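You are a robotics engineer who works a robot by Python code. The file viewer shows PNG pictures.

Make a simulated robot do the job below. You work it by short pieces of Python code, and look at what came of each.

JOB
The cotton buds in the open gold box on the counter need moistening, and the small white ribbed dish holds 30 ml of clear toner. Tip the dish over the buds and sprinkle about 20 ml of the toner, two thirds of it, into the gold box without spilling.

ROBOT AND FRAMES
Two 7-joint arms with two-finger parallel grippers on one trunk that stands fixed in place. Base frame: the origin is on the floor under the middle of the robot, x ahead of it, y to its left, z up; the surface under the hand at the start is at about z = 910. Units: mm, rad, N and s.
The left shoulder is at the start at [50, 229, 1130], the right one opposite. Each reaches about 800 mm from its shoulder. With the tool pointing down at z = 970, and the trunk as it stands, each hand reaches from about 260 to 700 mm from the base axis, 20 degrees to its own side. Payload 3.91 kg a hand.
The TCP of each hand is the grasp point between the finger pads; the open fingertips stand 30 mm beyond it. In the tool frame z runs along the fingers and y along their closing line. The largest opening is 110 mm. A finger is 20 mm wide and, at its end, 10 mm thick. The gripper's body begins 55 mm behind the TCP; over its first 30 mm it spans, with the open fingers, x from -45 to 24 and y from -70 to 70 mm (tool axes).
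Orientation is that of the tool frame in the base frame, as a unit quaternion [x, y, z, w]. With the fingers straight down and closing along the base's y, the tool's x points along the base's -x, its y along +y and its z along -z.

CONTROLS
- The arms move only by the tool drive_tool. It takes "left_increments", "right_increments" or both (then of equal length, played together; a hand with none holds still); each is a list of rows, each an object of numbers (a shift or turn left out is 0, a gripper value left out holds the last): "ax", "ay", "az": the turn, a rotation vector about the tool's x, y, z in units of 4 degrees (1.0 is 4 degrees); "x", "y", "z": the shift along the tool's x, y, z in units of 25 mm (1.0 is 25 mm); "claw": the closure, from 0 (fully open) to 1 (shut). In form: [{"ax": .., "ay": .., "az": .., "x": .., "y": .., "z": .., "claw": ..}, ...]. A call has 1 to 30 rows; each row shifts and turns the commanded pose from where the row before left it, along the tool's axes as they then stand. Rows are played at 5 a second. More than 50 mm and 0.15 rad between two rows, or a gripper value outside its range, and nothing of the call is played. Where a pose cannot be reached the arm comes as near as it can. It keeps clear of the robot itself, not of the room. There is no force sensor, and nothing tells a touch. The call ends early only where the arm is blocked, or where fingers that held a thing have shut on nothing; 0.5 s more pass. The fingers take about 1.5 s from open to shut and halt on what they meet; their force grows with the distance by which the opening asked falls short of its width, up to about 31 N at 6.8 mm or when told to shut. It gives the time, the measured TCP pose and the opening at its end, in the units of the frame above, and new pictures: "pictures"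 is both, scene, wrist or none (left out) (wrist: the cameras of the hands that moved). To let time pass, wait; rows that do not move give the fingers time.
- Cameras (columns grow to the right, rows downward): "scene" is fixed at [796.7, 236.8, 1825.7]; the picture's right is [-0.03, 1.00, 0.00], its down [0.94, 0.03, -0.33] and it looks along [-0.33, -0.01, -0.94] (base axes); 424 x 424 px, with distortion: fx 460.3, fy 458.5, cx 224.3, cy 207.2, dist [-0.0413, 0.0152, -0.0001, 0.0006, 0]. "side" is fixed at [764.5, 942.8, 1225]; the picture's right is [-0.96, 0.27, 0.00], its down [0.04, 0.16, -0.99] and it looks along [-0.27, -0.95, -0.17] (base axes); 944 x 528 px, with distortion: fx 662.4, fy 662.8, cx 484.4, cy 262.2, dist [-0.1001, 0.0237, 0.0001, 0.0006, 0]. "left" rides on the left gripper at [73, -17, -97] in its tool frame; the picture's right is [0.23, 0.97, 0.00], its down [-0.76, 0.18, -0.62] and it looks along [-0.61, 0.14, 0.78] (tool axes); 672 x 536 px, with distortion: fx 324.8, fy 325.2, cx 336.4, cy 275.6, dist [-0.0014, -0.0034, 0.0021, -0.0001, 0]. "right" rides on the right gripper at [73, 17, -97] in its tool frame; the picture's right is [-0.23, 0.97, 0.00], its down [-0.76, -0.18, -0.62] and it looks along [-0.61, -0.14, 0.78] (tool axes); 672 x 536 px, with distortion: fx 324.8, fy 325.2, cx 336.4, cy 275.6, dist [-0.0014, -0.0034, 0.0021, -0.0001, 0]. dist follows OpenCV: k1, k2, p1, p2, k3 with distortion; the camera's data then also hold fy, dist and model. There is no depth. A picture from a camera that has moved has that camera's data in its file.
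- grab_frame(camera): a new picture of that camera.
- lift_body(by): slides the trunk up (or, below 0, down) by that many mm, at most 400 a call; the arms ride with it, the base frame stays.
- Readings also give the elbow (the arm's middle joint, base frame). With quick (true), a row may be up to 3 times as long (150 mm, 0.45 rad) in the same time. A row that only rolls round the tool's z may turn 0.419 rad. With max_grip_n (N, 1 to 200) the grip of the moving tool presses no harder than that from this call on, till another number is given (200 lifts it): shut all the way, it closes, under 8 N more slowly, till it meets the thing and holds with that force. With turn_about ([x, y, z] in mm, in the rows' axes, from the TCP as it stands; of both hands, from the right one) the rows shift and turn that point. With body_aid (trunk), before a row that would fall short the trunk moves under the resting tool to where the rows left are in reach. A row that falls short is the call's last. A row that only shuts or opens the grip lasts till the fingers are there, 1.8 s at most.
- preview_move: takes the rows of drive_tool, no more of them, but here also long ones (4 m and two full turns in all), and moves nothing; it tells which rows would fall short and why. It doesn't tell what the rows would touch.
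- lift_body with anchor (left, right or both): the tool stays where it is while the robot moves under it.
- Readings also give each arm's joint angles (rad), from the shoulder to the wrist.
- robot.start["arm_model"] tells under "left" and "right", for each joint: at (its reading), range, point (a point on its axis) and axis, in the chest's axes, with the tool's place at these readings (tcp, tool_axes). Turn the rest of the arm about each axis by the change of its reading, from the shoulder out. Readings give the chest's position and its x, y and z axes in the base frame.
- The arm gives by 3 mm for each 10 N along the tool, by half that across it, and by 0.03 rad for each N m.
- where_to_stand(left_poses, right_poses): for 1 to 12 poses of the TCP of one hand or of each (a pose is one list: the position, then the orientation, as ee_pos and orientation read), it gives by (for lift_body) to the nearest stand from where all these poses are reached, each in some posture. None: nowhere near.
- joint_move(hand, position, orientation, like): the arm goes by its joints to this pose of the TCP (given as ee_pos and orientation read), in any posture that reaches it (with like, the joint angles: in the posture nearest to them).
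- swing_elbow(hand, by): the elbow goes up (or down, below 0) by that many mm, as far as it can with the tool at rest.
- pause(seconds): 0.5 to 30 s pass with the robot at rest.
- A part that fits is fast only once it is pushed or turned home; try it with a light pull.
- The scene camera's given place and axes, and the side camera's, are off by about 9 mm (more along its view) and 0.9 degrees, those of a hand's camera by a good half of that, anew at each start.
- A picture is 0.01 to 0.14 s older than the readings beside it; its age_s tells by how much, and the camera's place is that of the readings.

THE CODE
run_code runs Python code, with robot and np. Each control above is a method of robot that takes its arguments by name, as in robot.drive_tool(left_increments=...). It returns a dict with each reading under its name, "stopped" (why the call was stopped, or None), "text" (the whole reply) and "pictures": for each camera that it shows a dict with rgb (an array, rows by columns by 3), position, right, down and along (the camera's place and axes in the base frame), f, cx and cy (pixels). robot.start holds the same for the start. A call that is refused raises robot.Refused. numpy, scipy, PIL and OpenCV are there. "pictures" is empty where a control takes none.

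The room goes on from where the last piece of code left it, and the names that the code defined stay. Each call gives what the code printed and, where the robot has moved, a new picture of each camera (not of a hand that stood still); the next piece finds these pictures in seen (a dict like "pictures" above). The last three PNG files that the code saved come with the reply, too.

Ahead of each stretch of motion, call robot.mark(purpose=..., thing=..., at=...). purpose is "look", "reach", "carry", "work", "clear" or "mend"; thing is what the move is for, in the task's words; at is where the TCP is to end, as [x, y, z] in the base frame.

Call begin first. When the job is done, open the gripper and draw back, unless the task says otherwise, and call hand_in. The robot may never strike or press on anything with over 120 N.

Request:
begin()

```text
The code runs in /workdir/runs/start0.
t: 0.0
left_ee_pos: [417.5, 416.1, 1189.4]
left_orientation: [0.0, 1.0, -0.001, 0.0]
left_finger_gap: 109.9
left_joint angles: [-0.298, 2.251, 0.497, 1.459, 2.208, -1.733, 0.216]
left_elbow: [127.4, 463.2, 1318.7]
right_ee_pos: [414.0, 40.1, 1207.9]
right_orientation: [0.0, 1.0, 0.0, 0.0]
right_finger_gap: 110.0
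right_joint angles: [2.025, 0.03, -1.288, 1.203, -1.22, 1.986, -1.831]
right_elbow: [328.1, -222.1, 1269.2]
trunk travel left (down, up): [-350.0, 153.0]
chest position: [-0.8, -0.4, 1130.5]
chest axes: [[1.0, 0.0, 0.0], [0.0, 1.0, 0.0], [0.0, 0.0, 1.0]]
at 0 s; pictures: scene, right, left, side
```

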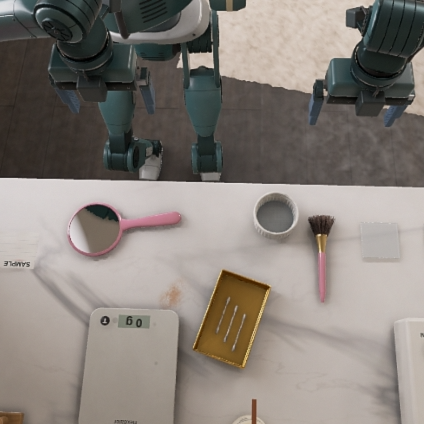

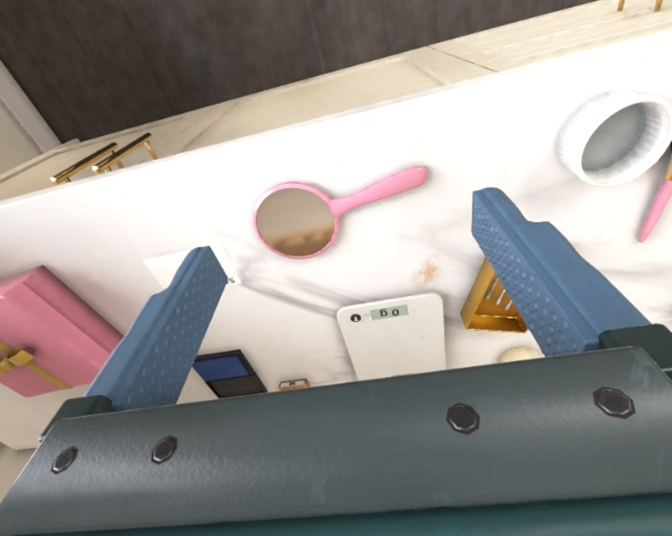

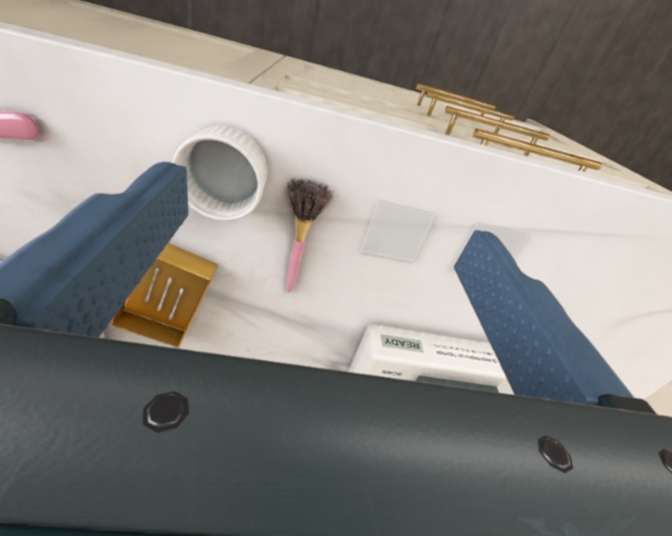

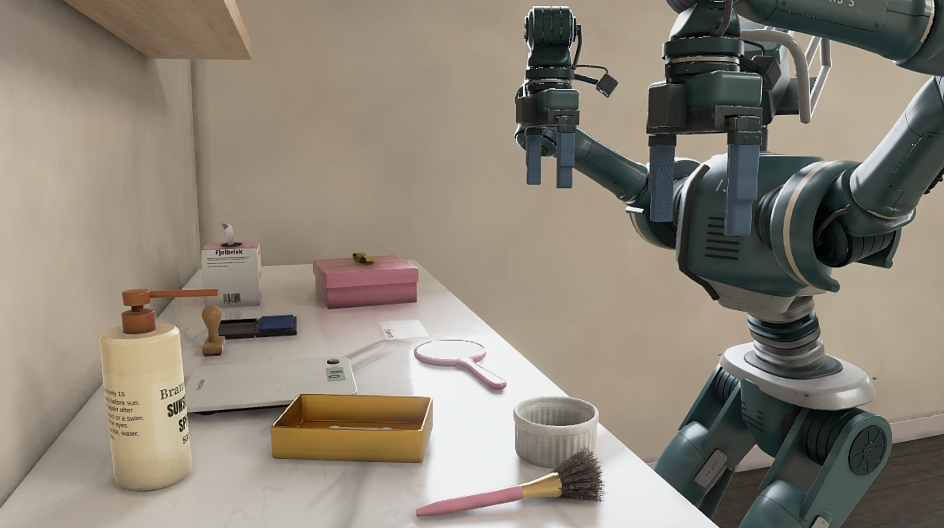

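```python
import cv2, json
from PIL import Image
S=robot.start
print(S.keys())
P=S['pictures']
for k,v in P.items():
    print(k,{a:(b if a!='rgb' else b.shape) for a,b in v.items()})
print(json.dumps(S['arm_model'],default=lambda o:o.tolist()))
def crop(img,x0,y0,x1,y1,s,name):
    c=cv2.resize(img[y0:y1,x0:x1],None,fx=s,fy=s,interpolation=cv2.INTER_CUBIC)
    Image.fromarray(c).save(name)
crop(P['scene']['rgb'],170,170,370,390,5,'a.png')
crop(P['side']['rgb'],490,370,630,510,8,'b.png')
crop(P['left']['rgb'],90,100,350,360,4,'c.png')
```

```text
dict_keys(['stopped', 'text', 't', 'left_ee_pos', 'left_orientation', 'left_finger_gap', 'left_joint angles', 'left_elbow', 'right_ee_pos', 'right_orientation', 'right_finger_gap', 'right_joint angles', 'right_elbow', 'trunk travel left (down, up)', 'chest position', 'chest axes', 'pictures', 'arm_model'])
scene {'position': array([ 796.7,  236.8, 1825.7]), 'right': array([-0.0269,  0.9996,  0.    ]), 'down': array([ 0.9424,  0.0254, -0.3335]), 'along': array([-0.3334, -0.009 , -0.9427]), 'f': 460.3, 'cx': 224.3, 'cy': 207.2, 'fy': 458.5, 'dist': array([-0.0413,  0.0152, -0.0001,  0.0006,  0.    ]), 'model': 'radial', 'age_s': 0.053, 'rgb': (424, 424, 3)}
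right {'position': array([ 343.2,   56.8, 1305.2]), 'right': array([0.2277, 0.9737, 0.0011]), 'down': array([ 0.7608, -0.1786,  0.6239]), 'along': array([ 0.6077, -0.1412, -0.7815]), 'f': 324.8, 'cx': 336.4, 'cy': 275.6, 'fy': 325.2, 'dist': array([-0.0014, -0.0034,  0.0021, -0.0001,  0.    ]), 'model': 'radial', 'age_s': 0.047, 'rgb': (536, 672, 3)}
left {'position': array([ 344.2,  400.9, 1285.7]), 'right': array([-2.274e-01,  9.738e-01, -7.000e-04]), 'down': array([0.7618, 0.1783, 0.6227]), 'along': array([ 0.6065,  0.141 , -0.7825]), 'f': 324.8, 'cx': 336.4, 'cy': 275.6, 'fy': 325.2, 'dist': array([-0.0014, -0.0034,  0.0021, -0.0001,  0.    ]), 'model': 'radial', 'age_s': 0.053, 'rgb': (536, 672, 3)}
side {'position': array([ 764.5,  942.8, 1225. ]), 'right': array([-0.9629,  0.2698,  0.    ]), 'down': array([ 0.0445,  0.1589, -0.9863]), 'along': array([-0.2661, -0.9497, -0.165 ]), 'f': 662.4, 'cx': 484.4, 'cy': 262.2, 'fy': 662.8, 'dist': array([-1.001e-01,  2.370e-02,  1.000e-04,  6.000e-04,  0.000e+00]), 'model': 'radial', 'age_s': 0.045, 'rgb': (528, 944, 3)}
{"left": {"at": [-0.29828, 2.25113, 0.49724, 1.45997, 2.20784, -1.73364, 0.21677], "range": [[-1.15192, 2.96706], [-0.40143, 2.56563], [-2.56563, 2.56563], [0.03491, 2.51327], [-2.86234, 2.86234], [-2.00713, 2.00713], [-3.00197, 3.00197]], "point": [[50.0, 164.6, 0.0], [50.0, 229.0, 0.0], [67.2, 301.3, 55.9], [126.3, 464.0, 188.3], [220.4, 459.7, 215.6], [417.0, 416.4, 248.7], [417.0, 416.4, 193.7]], "axis": [[0.0, -1.0, 0.0], [0.9558, 0.0, -0.2939], [-0.1849, -0.7773, -0.6013], [0.2552, 0.5529, -0.7932], [-0.9637, 0.2122, -0.1621], [-0.2151, -0.9766, -0.0001], [-0.0001, -0.0001, 1.0]], "slides": [false, false, false, false, false, false, false], "tcp": [417.0, 416.4, 58.7], "tool_axes": [[-1.0, 0.0, -0.0001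], [0.0, 1.0, 0.0001], [0.0001, 0.0001, -1.0]]}, "right": {"at": [2.02476, 0.03019, -1.28858, 1.20166, -1.22051, 1.98549, -1.83015], "range": [[-1.15192, 2.96706], [-0.40143, 2.56563], [-2.56563, 2.56563], [0.03491, 2.51327], [-2.86234, 2.86234], [-2.00713, 2.00713], [-3.00197, 3.00197]], "point": [[50.0, -164.6, 0.0], [50.0, -229.0, 0.0], [133.5, -231.8, 40.8], [326.5, -219.2, 141.2], [366.5, -141.7, 186.2], [414.3, 38.7, 268.5], [414.3, 38.7, 213.5]], "axis": [[0.0, -1.0, 0.0], [0.4386, 0.0, -0.8987], [0.8983, -0.0302, 0.4384], [-0.4288, -0.2784, 0.8595], [0.2345, 0.8844, 0.4035], [-0.9666, 0.2562, 0.0001], [0.0001, 0.0007, -1.0]], "slides": [false, false, false, false, false, false, false], "tcp": [414.3, 38.8, 78.5], "tool_axes": [[-1.0, -0.0003, -0.0001], [-0.0003, 1.0, 0.0007], [0.0001, 0.0007, -1.0]]}}
at 0 s; pictures: a.png, b.png, c.png
```

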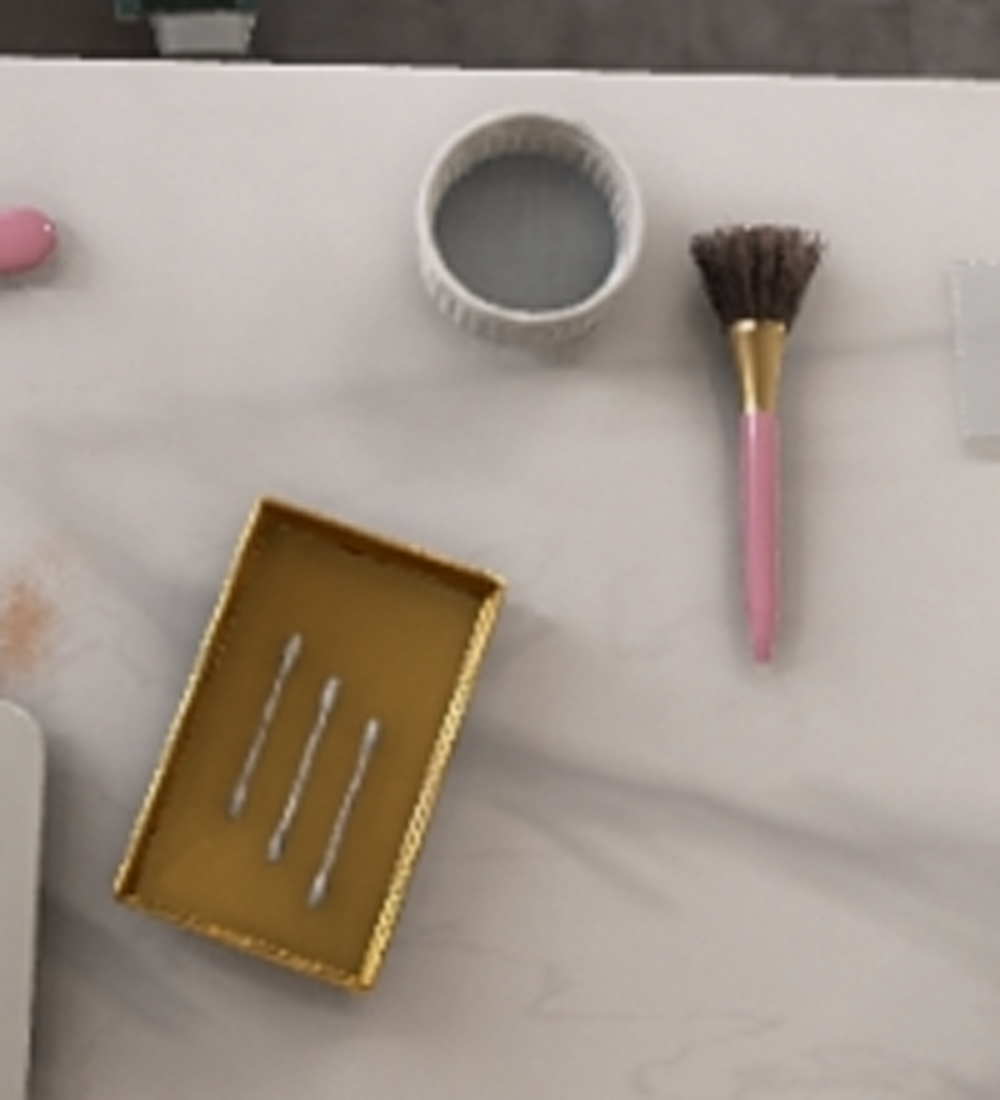

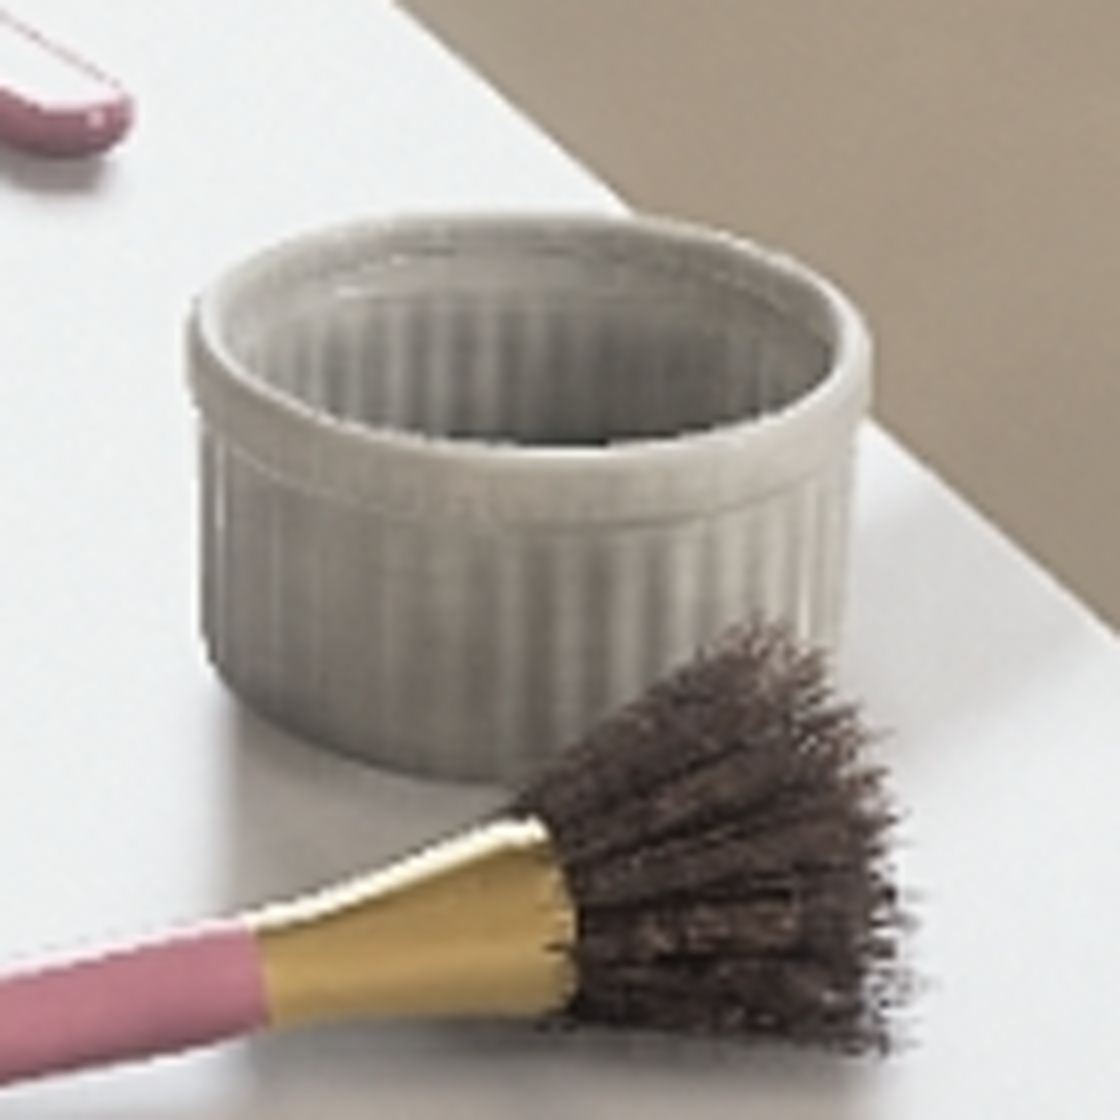

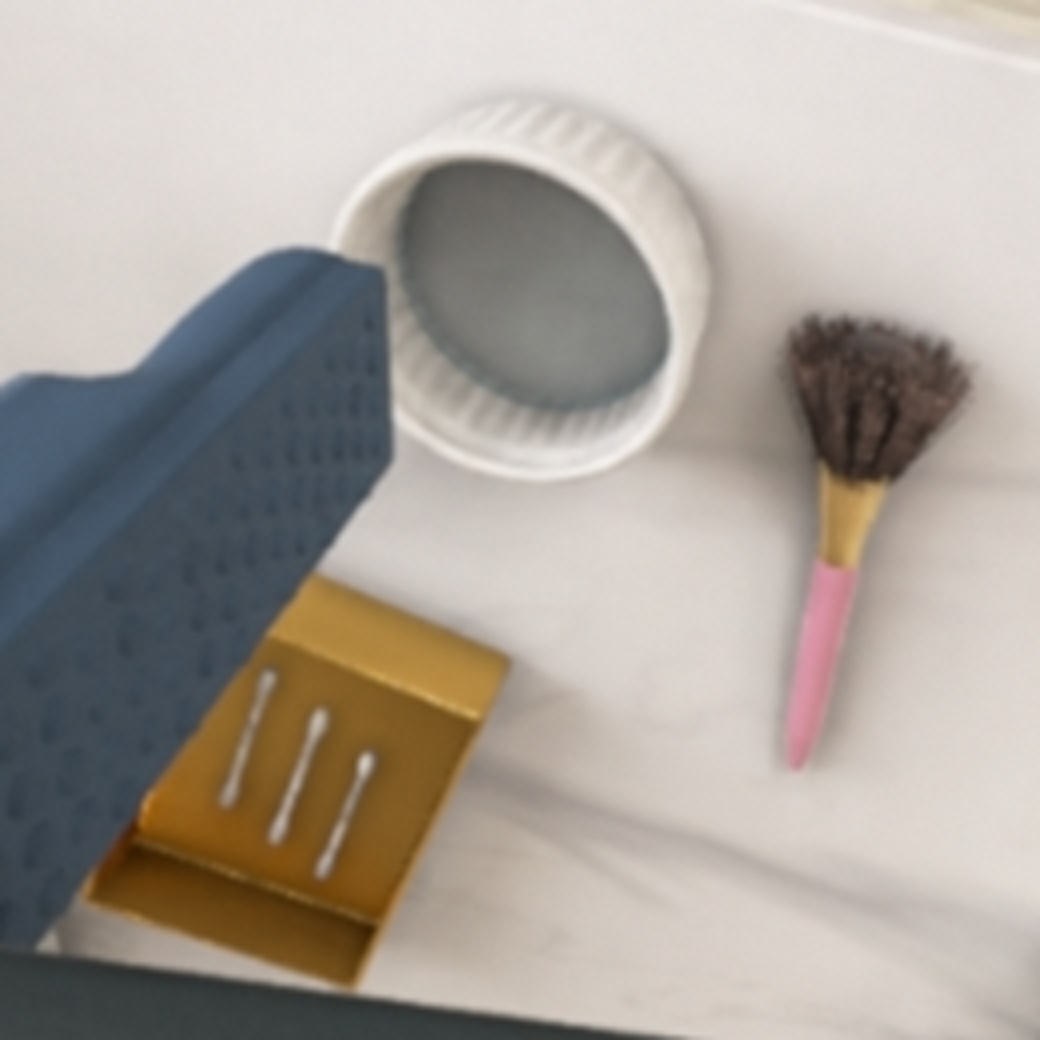

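```python
from scipy.spatial.transform import Rotation as Rot
from scipy.optimize import least_squares
def K(c): return np.array([[c['f'],0,c['cx']],[0,c['fy'],c['cy']],[0,0,1.]])
def Rc(c): return np.array([c['right'],c['down'],c['along']])
def proj(c,X):
    X=np.atleast_2d(np.array(X,float))
    Y=(X-c['position'])@Rc(c).T
    uv,_=cv2.projectPoints(Y,np.zeros(3),np.zeros(3),K(c),np.array(c['dist']))
    return uv[:,0]
def ray(c,uv):
    n=cv2.undistortPoints(np.array(uv,float).reshape(-1,1,2),K(c),np.array(c['dist']))[:,0]
    d=np.c_[n,np.ones(len(n))]@Rc(c)
    return d/np.linalg.norm(d,axis=1,keepdims=True)
def onz(c,uv,z):
    d=ray(c,uv); t=(z-c['position'][2])/d[:,2]
    return c['position']+d*t[:,None]
def tri(obs):
    A=np.zeros((3,3));b=np.zeros(3)
    for c,uv in obs:
        d=ray(c,uv)[0]; M=np.eye(3)-np.outer(d,d); A+=M;b+=M@c['position']
    X=np.linalg.solve(A,b)
    return X,[np.round(proj(c,X)[0]-uv,1) for c,uv in obs]
def avg(cam,n=8):
    fr=[robot.grab_frame(camera=cam)['pictures'][cam] for _ in range(n)]
    c=dict(fr[-1]); c['rgb']=np.mean([f['rgb'].astype(float) for f in fr],0).round().astype(np.uint8)
    return c
P0={k:avg(k) for k in ['scene','side','left','right']}
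crop(P0['side']['rgb'],250,370,450,490,6,'a.png')
crop(P0['right']['rgb'],440,70,672,350,4,'b.png')
crop(P0['left']['rgb'],160,110,290,240,8,'c.png')
```

```text
at 0 s; pictures: a.png, b.png, c.png
```

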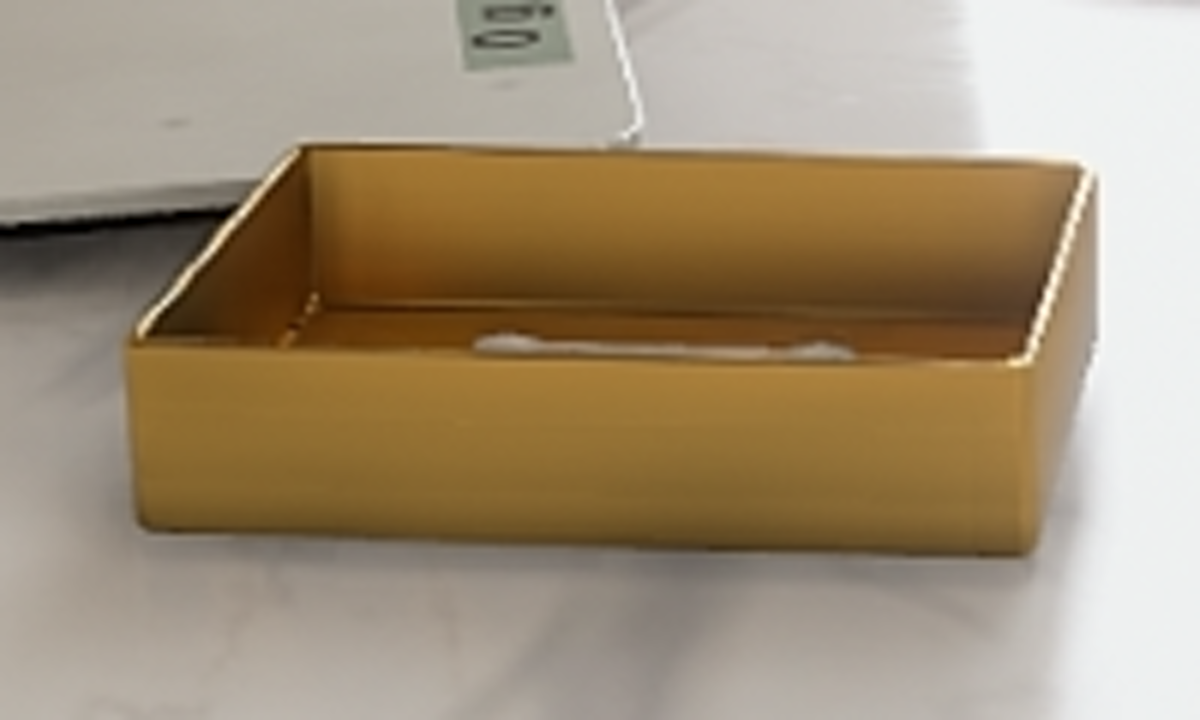

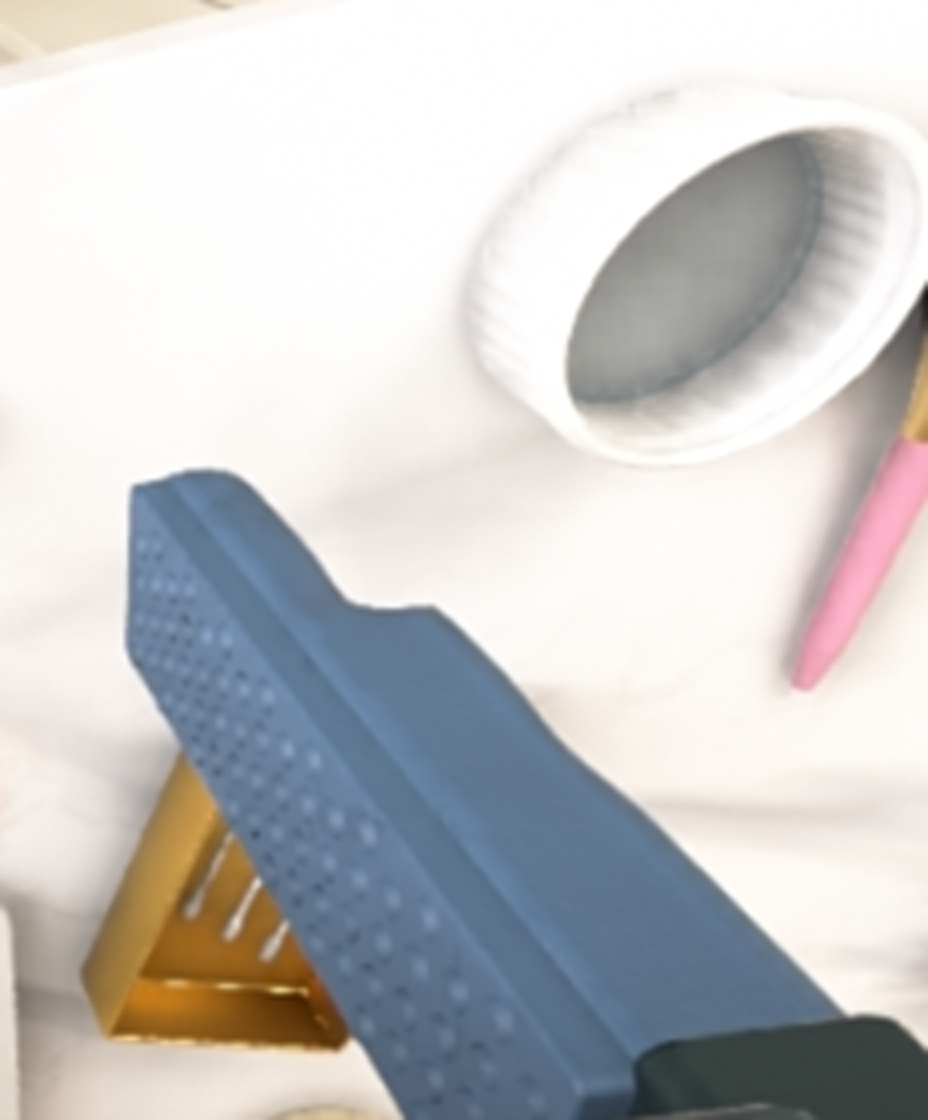

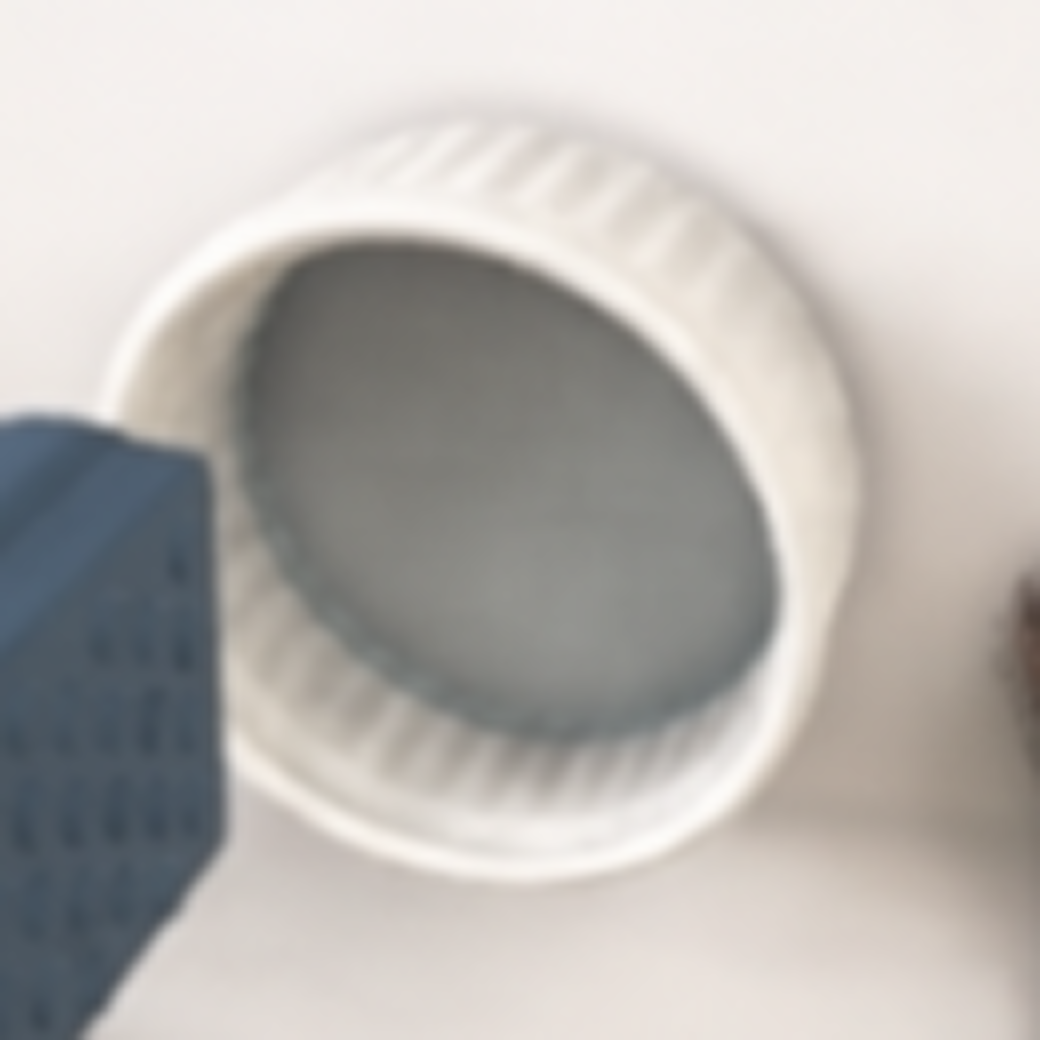

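```python
def cp(o,X,Y):
    x0,y0,s=o; return np.array([x0+(X+.5)/s-.5,y0+(Y+.5)/s-.5])
oS=(170,170,5);oD=(250,370,6);oL=(90,100,4);oR=(440,70,4);oD2=(490,370,8);oL2=(160,110,8)
feat={
'A':{'scene':cp(oS,263,497),'side':cp(oD,1093,166)},
'B':{'scene':cp(oS,505,580),'side':cp(oD,1028,364),'left':cp(oL,478,718)},
'C':{'scene':cp(oS,368,992),'side':cp(oD,132,343),'left':cp(oL,356,988),'right':cp(oR,345,1050)},
'D':{'scene':cp(oS,116,893),'side':cp(oD,302,145),'left':cp(oL,84,900),'right':cp(oR,107,1037)},
'Bb':{'side':cp(oD,1033,555),'left':cp(oL,513,660)},
'tip':{'scene':cp(oS,763,660),'left':cp(oL,797,768),'right':cp(oR,803,688),'side':np.array([416,512.5])},
'f1':{'scene':cp(oS,236,815),'left':cp(oL,227,803),'right':cp(oR,191,916)},
'f2':{'scene':cp(oS,274,858),'left':cp(oL,277,840),'right':cp(oR,231,939)},
'f3':{'scene':cp(oS,315,903),'left':cp(oL,323,876),'right':cp(oR,268,957)},
'n1':{'scene':cp(oS,296,637),'left':cp(oL,270,673)},
'n2':{'scene':cp(oS,334,680),'left':cp(oL,321,711)},
'n3':{'scene':cp(oS,374,720),'left':cp(oL,368,754)},
}
X0={}
for k,v in feat.items():
    X,r=tri([(P0[c],uv) for c,uv in v.items()]); X0[k]=X; print(k,X.round(1),r)
# rim crest points (middle of the bright rim top)
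rim={'scene':[cp(oS,*p) for p in [(530,117),(580,130),(620,165),(637,215),(625,268),(585,305),(530,319),(475,303),(438,265),(424,215),(440,163),(480,129)]],
'side':[cp(oD2,*p) for p in [(205,330),(240,280),(330,241),(430,223),(530,219),(650,228),(760,258),(830,298),(856,350),(820,398),(720,440),(560,458),(420,446),(300,411),(230,368)]],
'left':[cp(oL2,*p) for p in [(112,400),(160,305),(250,237),(380,215),(510,240),(630,312),(730,420),(786,540),(790,660),(745,775),(650,848),(520,868),(390,842),(270,780)]]}
def pert(c,p):
    d=dict(c); R=Rot.from_rotvec(p[3:]).as_matrix()
    d['position']=c['position']+p[:3]
    for a in ['right','down','along']: d[a]=R@c[a]
    return d
names=['scene','side','left','right']; fk=list(feat)
def circ(cx,cy,z,r,n=720):
    t=np.linspace(0,2*np.pi,n,endpoint=False); return np.c_[cx+r*np.cos(t),cy+r*np.sin(t),np.full(n,z)]
def cdist(uv,pts):
    poly=uv.astype(np.float64); out=[]
    for p in pts:
        i=np.argmin(((poly-p)**2).sum(1)); t=poly[(i+1)%len(poly)]-poly[i-1]; t/=np.linalg.norm(t)
        out.append((p-poly[i])@np.array([t[1],-t[0]]))
    return np.array(out)
def res(x):
    cams={n:pert(P0[n],x[6*i:6*i+6]) for i,n in enumerate(names)}
    r=[]
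    for i,n in enumerate(names):
        sp,sr=(5.5,0.009) if i<2 else (3,0.0055)
        r+=list(x[6*i:6*i+3]/sp)+list(x[6*i+3:6*i+6]/sr)
    Xs={k:x[24+3*j:27+3*j] for j,k in enumerate(fk)}
    for k in fk:
        for c,uv in feat[k].items(): r+=list((proj(cams[c],Xs[k])[0]-uv)/0.6)
    zt=np.mean([Xs[k][2] for k in 'ABCD']); r+=[(Xs[k][2]-zt)/0.3 for k in 'ABCD']
    bk=['f1','f2','f3','n1','n2','n3'];zt=np.mean([Xs[k][2] for k in bk]); r+=[(Xs[k][2]-zt)/0.3 for k in bk]
    d=x[-4:]
    for c,pts in rim.items(): r+=list(cdist(proj(cams[c],circ(*d)),pts)/0.6)
    return np.array(r)
x0=np.r_[np.zeros(24),np.concatenate([X0[k] for k in fk]),[497,330,960,42]]
sol=least_squares(res,x0,x_scale=np.r_[np.tile([1,1,1,.002,.002,.002],4),np.ones(len(x0)-24)])
x=sol.x; print(sol.cost); print(x[:24].reshape(4,6).round(4))
for j,k in enumerate(fk): print(k,x[24+3*j:27+3*j].round(1))
print('rim',x[-4:]); cov=np.linalg.inv(sol.jac.T@sol.jac); print(np.sqrt(np.diag(cov))[-4:])
cams={n:pert(P0[n],x[6*i:6*i+6]) for i,n in enumerate(names)}
camp={n:x[6*i:6*i+6] for i,n in enumerate(names)}
```

```text
A [620.3 227.  946.3] [array([-0.5,  3.6]), array([ 5.9, -1.5])]
B [649.  309.9 948.1] [array([-5.9,  2.8]), array([ 5.7, -5.4]), array([9.9, 0.8])]
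C [799.6 262.8 950. ] [array([-4.5,  2.7]), array([ 5.1, -6.9]), array([9. , 0.1]), array([-1.7, -1.3])]
D [768.4 169.4 950.6] [array([-5.,  3.]), array([ 5.8, -7.1]), array([11.3,  0.2]), array([-1.1, -1.7])]
Bb [655.3 298.3 904.3] [array([-2.3, -2.2]), array([ 1.4, -1.9])]
tip [675.1 415.5 919.2] [array([-4.5,  3.9]), array([7.2, 1.6]), array([-0.9, -2.9]), array([ 4.7, -7.4])]
f1 [729.5 210.2 933.3] [array([-5.6, -1.8]), array([6.3, 2.5]), array([ 1.7, -0.6])]
f2 [745.3 225.7 933.5] [array([-5.3, -1.6]), array([5.6, 2.4]), array([ 1.4, -0.7])]
f3 [761.1 241.3 932.9] [array([-5.4, -1.5]), array([5.7, 1.8]), array([ 1.4, -0.1])]
n1 [661.1 233.4 935.6] [array([-4.3, -2.3]), array([7. , 3.2])]
n2 [677. 248. 933.] [array([-4.6, -2.3]), array([6.9, 3.1])]
n3 [692.2 263.4 934.6] [array([-4.7, -2.1]), array([6.6, 2.9])]
20.087877201812713
[[ 1.0236e+00 -3.2651e+00  1.4852e+00 -8.9000e-03 -8.0000e-04  3.7000e-03]
 [-4.8576e+00 -4.8427e+00  4.2729e+00 -9.4000e-03  4.0000e-03 -5.9000e-03]
 [ 4.6829e+00  4.6828e+00 -3.7607e+00  4.6000e-03 -5.0000e-04  3.4000e-03]
 [-3.5422e+00 -2.2705e+00  2.0474e+00 -2.6000e-03  8.0000e-04  2.2000e-03]]
A [616.3 216.4 955.4]
B [646.  307.9 955.5]
C [795.1 260.7 955.5]
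D [765.  167.6 955.5]
Bb [646.5 309.6 921.5]
tip [670.9 411.6 924.5]
f1 [733.7 208.6 927.3]
f2 [749.6 224.5 927.3]
f3 [765.1 240.2 927.3]
n1 [666.1 230.2 927.3]
n2 [680.9 245.5 927.2]
n3 [696.7 260.8 927.3]
rim [502.73584748 318.43131452 965.10956866  42.60059079]
[2.41039802 2.33009978 3.39558191 0.29955126]
at 0 s; pictures: none, as the robot has not moved
```

```python
def pose(r,h='left'): return np.array(r[h+'_ee_pos'],float),Rot.from_quat(r[h+'_orientation'])
def overlay(c,box,s,curves,name,pts=()):
    x0,y0,x1,y1=box
    im=cv2.resize(c['rgb'][y0:y1,x0:x1],None,fx=s,fy=s,interpolation=cv2.INTER_CUBIC).copy()
    cols=[(255,0,0),(0,200,0),(0,0,255),(255,0,255),(0,200,200),(255,150,0)]
    for i,X in enumerate(curves):
        uv=(proj(c,X)-[x0,y0]+.5)*s-.5
        cv2.polylines(im,[(uv*16).round().astype(np.int32)],True,cols[i%6],1,cv2.LINE_AA,4)
    if name: Image.fromarray(im).save(name)
    return im
def tips(r,h):
    p,R=pose(r,h); g=r[h+'_finger_gap']/2
    return [p+R.apply([[-10,s*g,30],[10,s*g,30],[10,s*(g+10),30],[-10,s*(g+10),30]]) for s in (-1,1)]
overlay(cams['side'],(500,110,780,260),5,tips(S,'left')+tips(S,'right'),'a.png')
overlay(cams['scene'],(30,50,424,150),4,tips(S,'left')+tips(S,'right'),'b.png')
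overlay(cams['left'],(0,100,672,420),2,tips(S,'left'),'c.png')
for t in tips(S,'left'): print(proj(P0['left'],t).round(1))
```

```text
[[206.2 225.5]
 [205.5 183.3]
 [179.9 178. ]
 [182.7 221. ]]
[[437.1 270. ]
 [455.3 236. ]
 [475.4 240.3]
 [455.8 273.7]]
at 0 s; pictures: a.png, b.png, c.png
```

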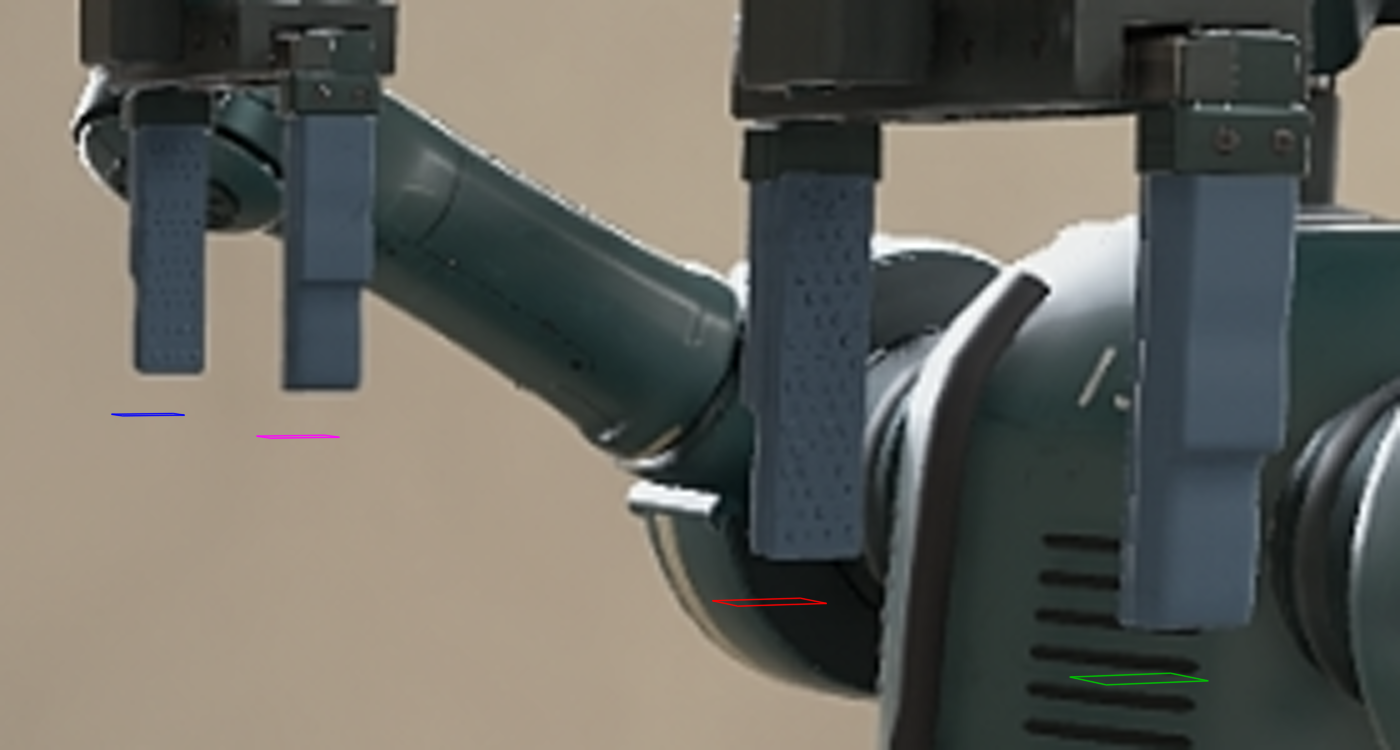

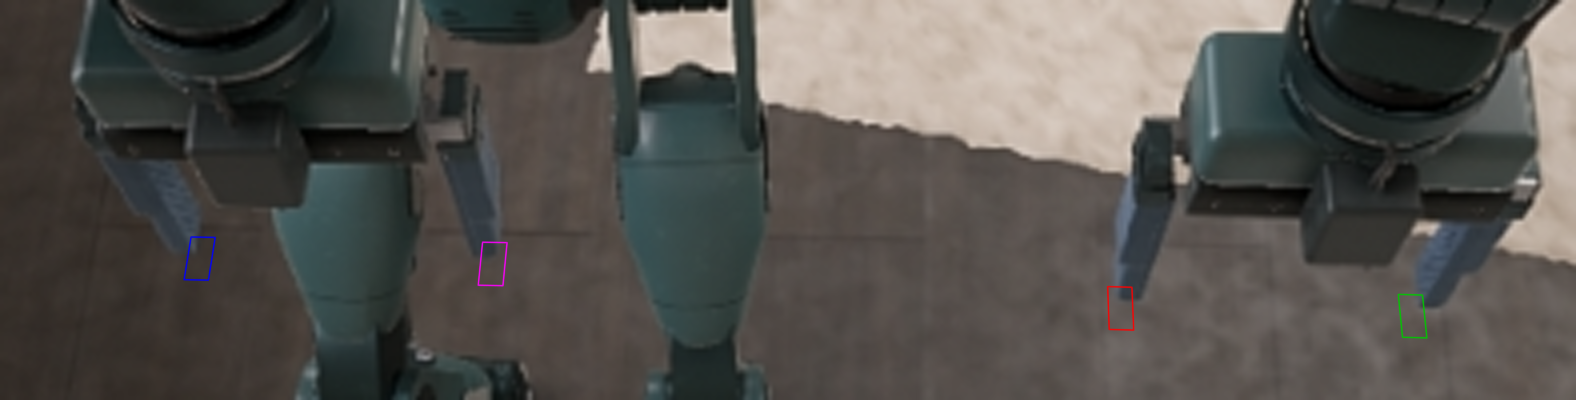

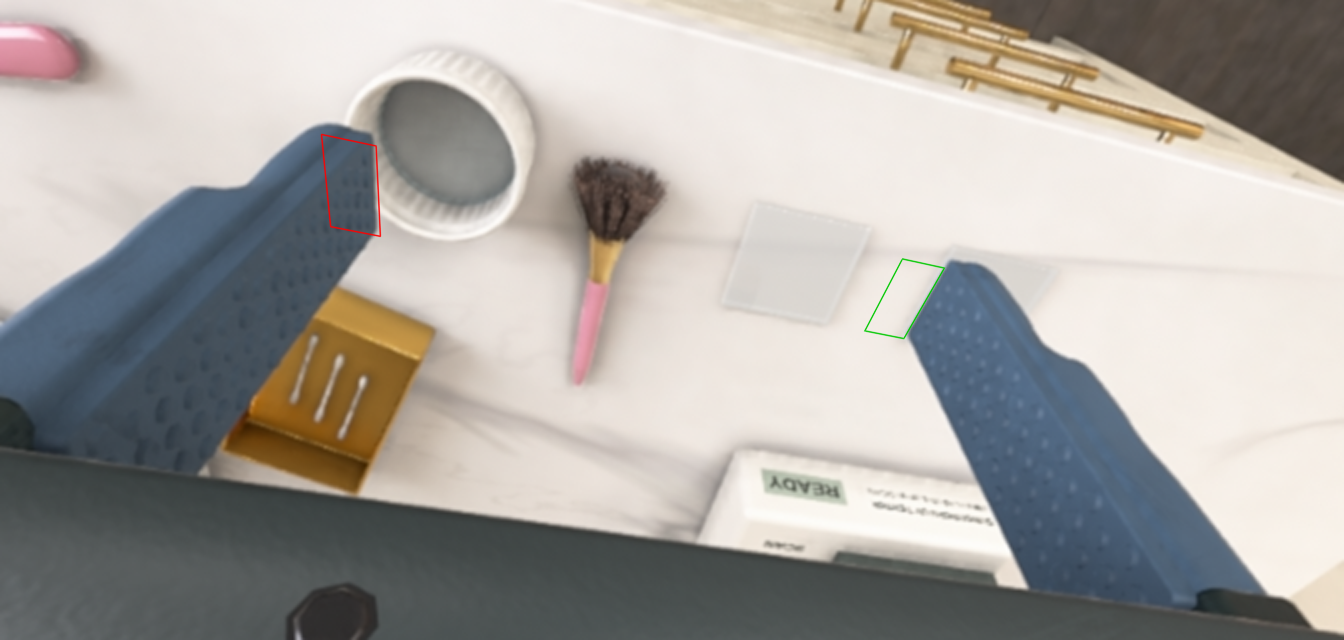

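```python
def tile(specs,name):
    ims=[cv2.resize(c['rgb'][y0:y0+h,x0:x0+w],None,fx=s,fy=s,interpolation=cv2.INTER_CUBIC) for c,x0,y0,w,h,s in specs]
    rows=[np.hstack(ims[i:i+2]) for i in range(0,len(ims),2)]
    Image.fromarray(np.vstack(rows)).save(name)
tile([(P0['left'],120,140,100,100,6),(P0['left'],430,210,100,100,6),(P0['right'],150,220,100,100,6),(P0['right'],450,170,100,100,6)],'a.png')
tile([(P0['side'],515,140,75,60,8),(P0['side'],630,180,75,60,8),(P0['side'],700,190,75,60,8),(P0['side'],170,270,75,60,8)],'b.png')
tile([(P0['scene'],45,75,50,50,12),(P0['scene'],125,75,50,50,12),(P0['scene'],290,85,50,50,12),(P0['scene'],370,85,50,50,12)],'c.png')
```

```text
at 0 s; pictures: a.png, b.png, c.png
```

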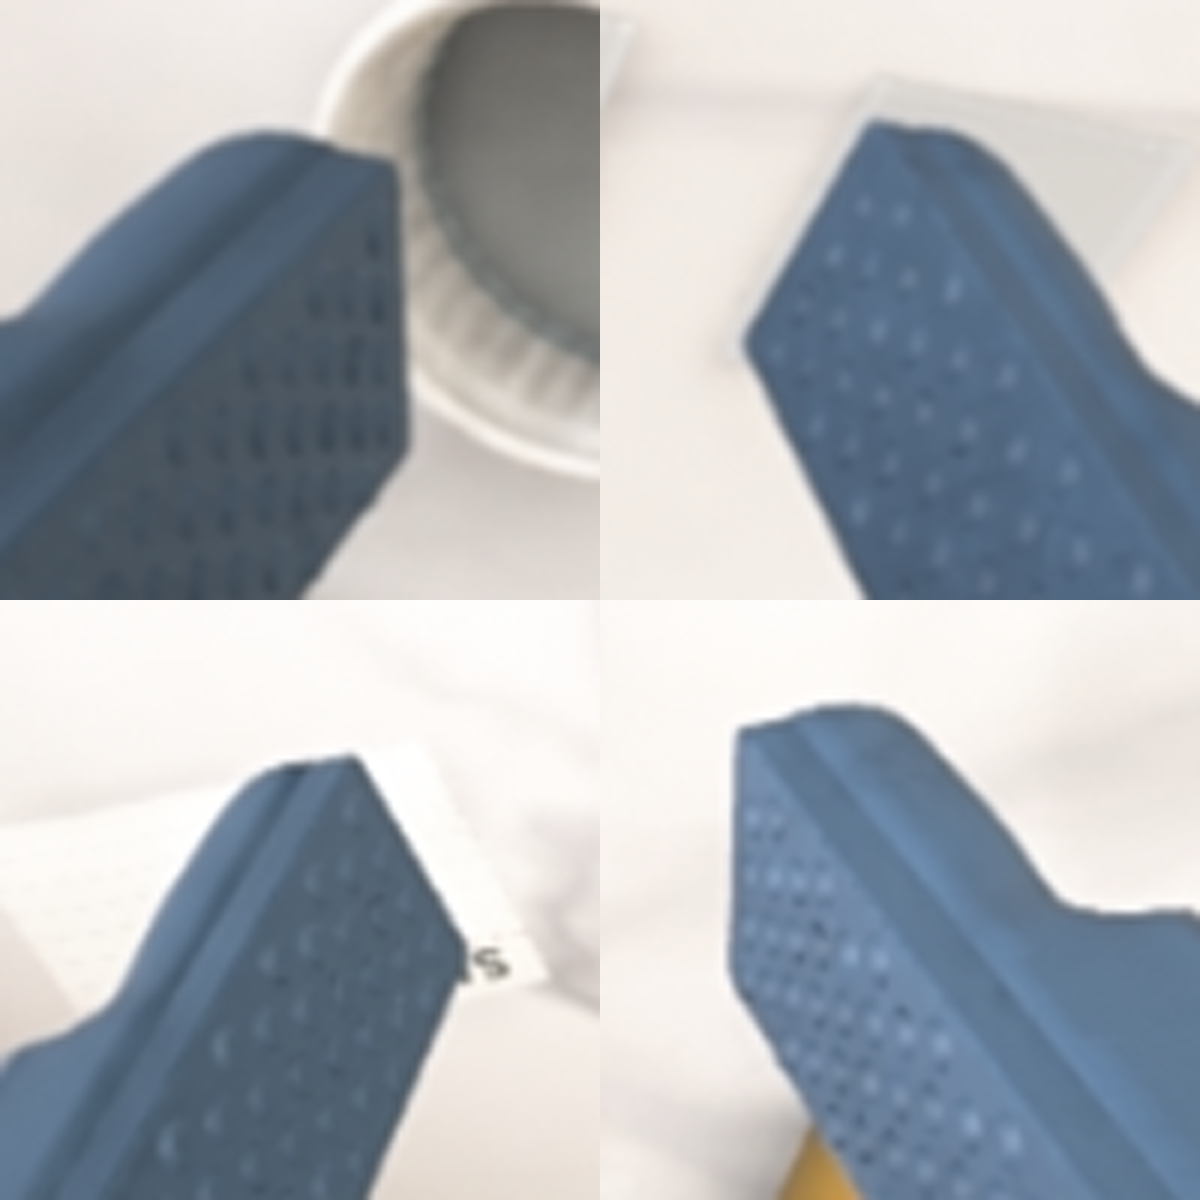

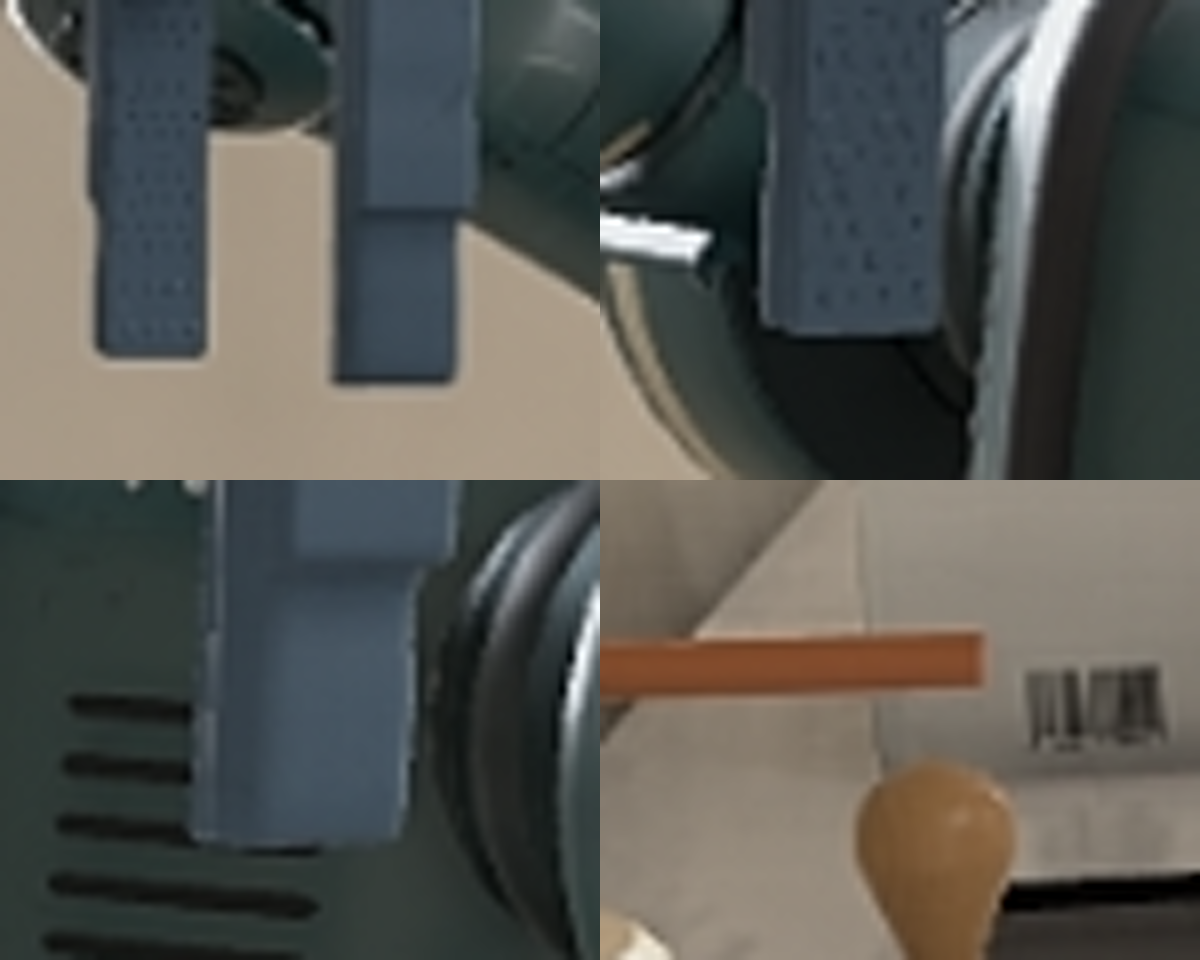

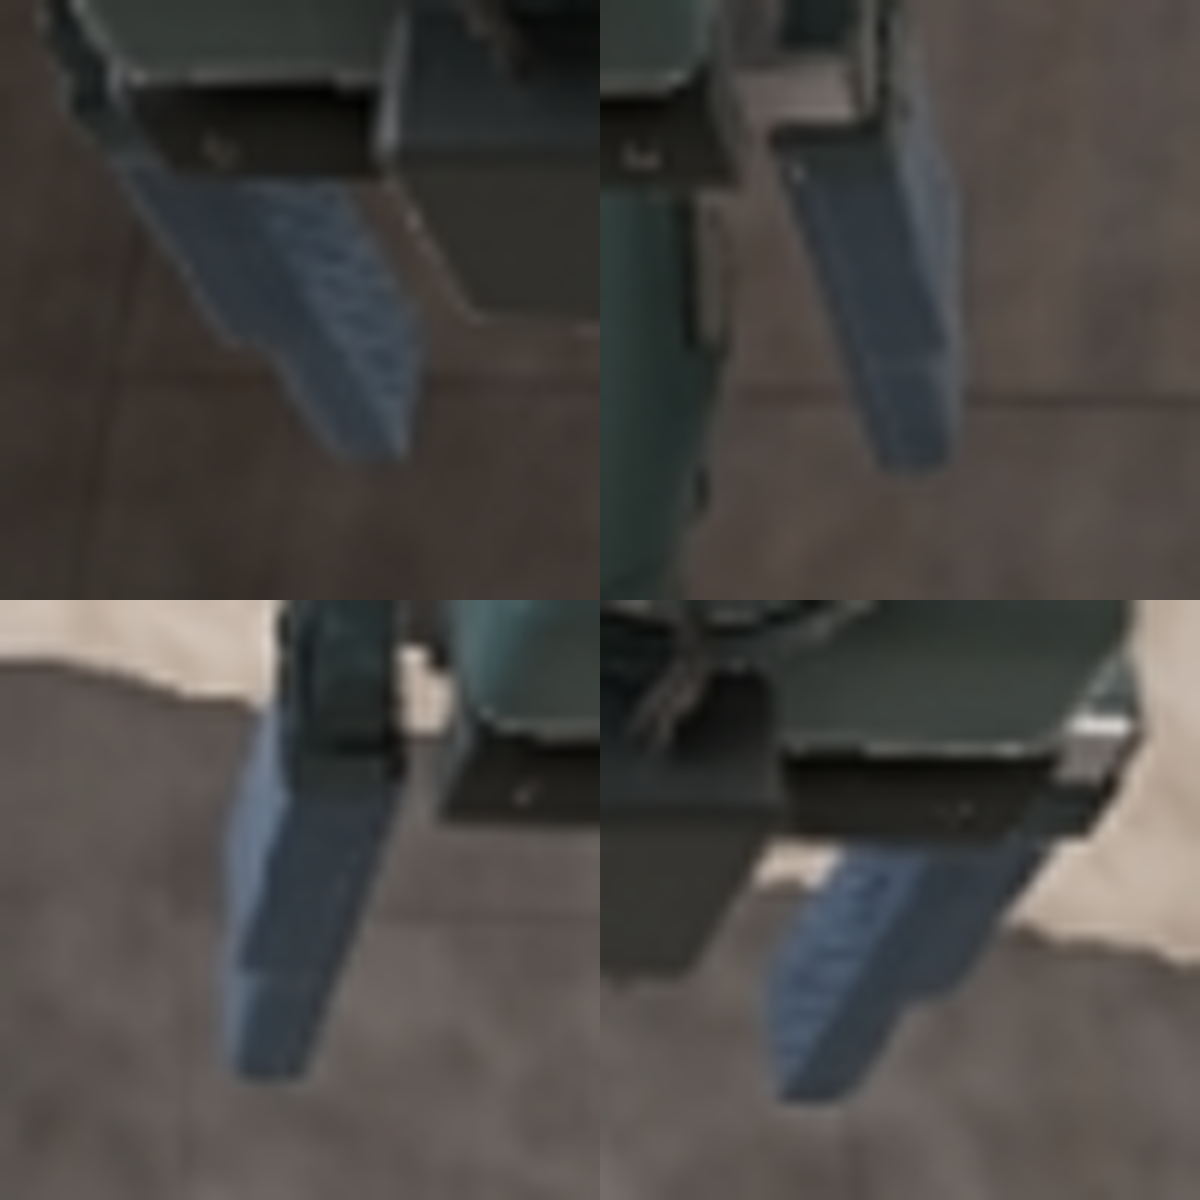

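```python
fo=[('left','left',1,-1,cp((120,140,6),396,160)),('left','left',-1,-1,cp((120,140,6),410,452)),
('left','left',1,1,cp((430,210,6),272,119)),('left','left',-1,1,cp((430,210,6),142,343)),
('right','right',1,-1,cp((150,220,6),357,152)),('right','right',-1,-1,cp((150,220,6),470,355)),
('right','right',1,1,cp((450,170,6),137,130)),('right','right',-1,1,cp((450,170,6),128,378)),
('side','right',1,-1,cp((515,140,8),207,358)),('side','right',-1,-1,cp((515,140,8),113,358)),('side','right',-1,1,cp((515,140,8),331,383)),
('side','left',1,-1,cp((630,180,8),338,333)),('side','left',-1,-1,cp((630,180,8),197,336)),('side','left',-1,1,cp((700,190,8),188,363)),
('scene','right',-1,-1,cp((45,75,12),405,465)),('scene','right',1,-1,cp((45,75,12),422,330)),('scene','right',-1,1,cp((125,75,12),277,472)),
('scene','left',-1,-1,cp((290,85,12),303,482)),('scene','left',-1,1,cp((370,85,12),178,503)),('scene','left',1,1,cp((370,85,12),165,370))]
def res2(y):
    x=y[:-3]; w,g,zt=y[-3:]
    r=list(res(x))+[(w-10)/1,(g-55)/2,(zt-30)/3]
    cams={n:pert(P0[n],x[6*i:6*i+6]) for i,n in enumerate(names)}
    for c,h,sx,sy,uv in fo:
        p,R=pose(S,h)
        r+=list((proj(cams[c],p+R.apply([sx*w,sy*g,zt]))[0]-uv)/(1.0 if c in('left','right') else 0.7))
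    return np.array(r)
y0=np.r_[x,10,55,30]
sol=least_squares(res2,y0,x_scale=np.r_[np.tile([1,1,1,.002,.002,.002],4),np.ones(len(y0)-24)])
y=sol.x;x=y[:-3]; print(sol.cost,y[-3:]); print(x[:24].reshape(4,6).round(4))
F={k:x[24+3*j:27+3*j] for j,k in enumerate(fk)}
for k in fk: print(k,F[k].round(1))
print('rim',x[-4:]); print(sol.fun[-40:].reshape(-1,2).round(1).tolist())
cams={n:pert(P0[n],x[6*i:6*i+6]) for i,n in enumerate(names)}
camp={n:x[6*i:6*i+6] for i,n in enumerate(names)}
D=x[-4:].copy()
print('nozzle',tri([(cams['scene'],np.array([254,399.])),(cams['side'],cp((170,270,8),385,155))]))
zT=F['Bb'][2]
cv=[circ(D[0],D[1],D[2],D[3]),circ(D[0],D[1],zT,41),circ(D[0],D[1],zT+12,38)]
overlay(cams['side'],(490,370,630,510),7,cv,'a.png')
overlay(cams['left'],(160,110,290,240),7,cv,'b.png')
overlay(cams['scene'],(240,180,350,260),10,cv,'c.png')
```

```text
40.056163835733976 [ 9.70615114 55.4903839  22.19043102]
[[ 2.02940e+00 -1.14360e+00 -8.41310e+00 -1.28000e-02 -2.30000e-03
   3.10000e-03]
 [-4.43310e+00 -1.30504e+01  6.44510e+00 -2.90000e-03  1.70000e-03
  -2.50000e-03]
 [ 1.21154e+01  7.82200e-01 -5.89690e+00  7.30000e-03  1.70000e-03
   3.70000e-03]
 [-2.67370e+00  4.06900e-01 -1.29520e+00 -5.60000e-03 -5.50000e-03
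  -3.20000e-03]]
A [620.9 215.5 955. ]
B [650.  305.8 955.1]
C [798.  259.2 955.1]
D [768.2 167.  955.1]
Bb [650.5 307.6 921.6]
tip [674.3 408.7 925. ]
f1 [736.7 207.6 927.1]
f2 [752.5 223.3 927.2]
f3 [767.9 238.9 927.2]
n1 [669.9 229.  927.2]
n2 [684.6 244.1 927.1]
n3 [700.3 259.3 927.2]
rim [508.19504957 316.22911368 964.93692051  42.15173459]
[[-0.2, 0.3], [-0.1, 0.3], [-0.2, -0.3], [-0.2, 0.2], [-0.0, 0.5], [0.4, 0.1], [-0.2, -0.8], [0.2, -0.0], [0.2, 0.2], [-0.3, 0.3], [0.2, 1.2], [-0.2, -0.6], [0.1, -0.5], [0.6, -0.1], [0.0, -0.7], [0.4, 0.3], [0.2, 0.0], [-0.2, 0.4], [-0.3, 0.4], [-0.3, 1.1]]
nozzle (array([ 840.23601132,  270.33971376, 1104.7626936 ]), [array([-0.1, -0.5]), array([-0.7, -0. ])])
at 0 s; pictures: a.png, b.png, c.png
```

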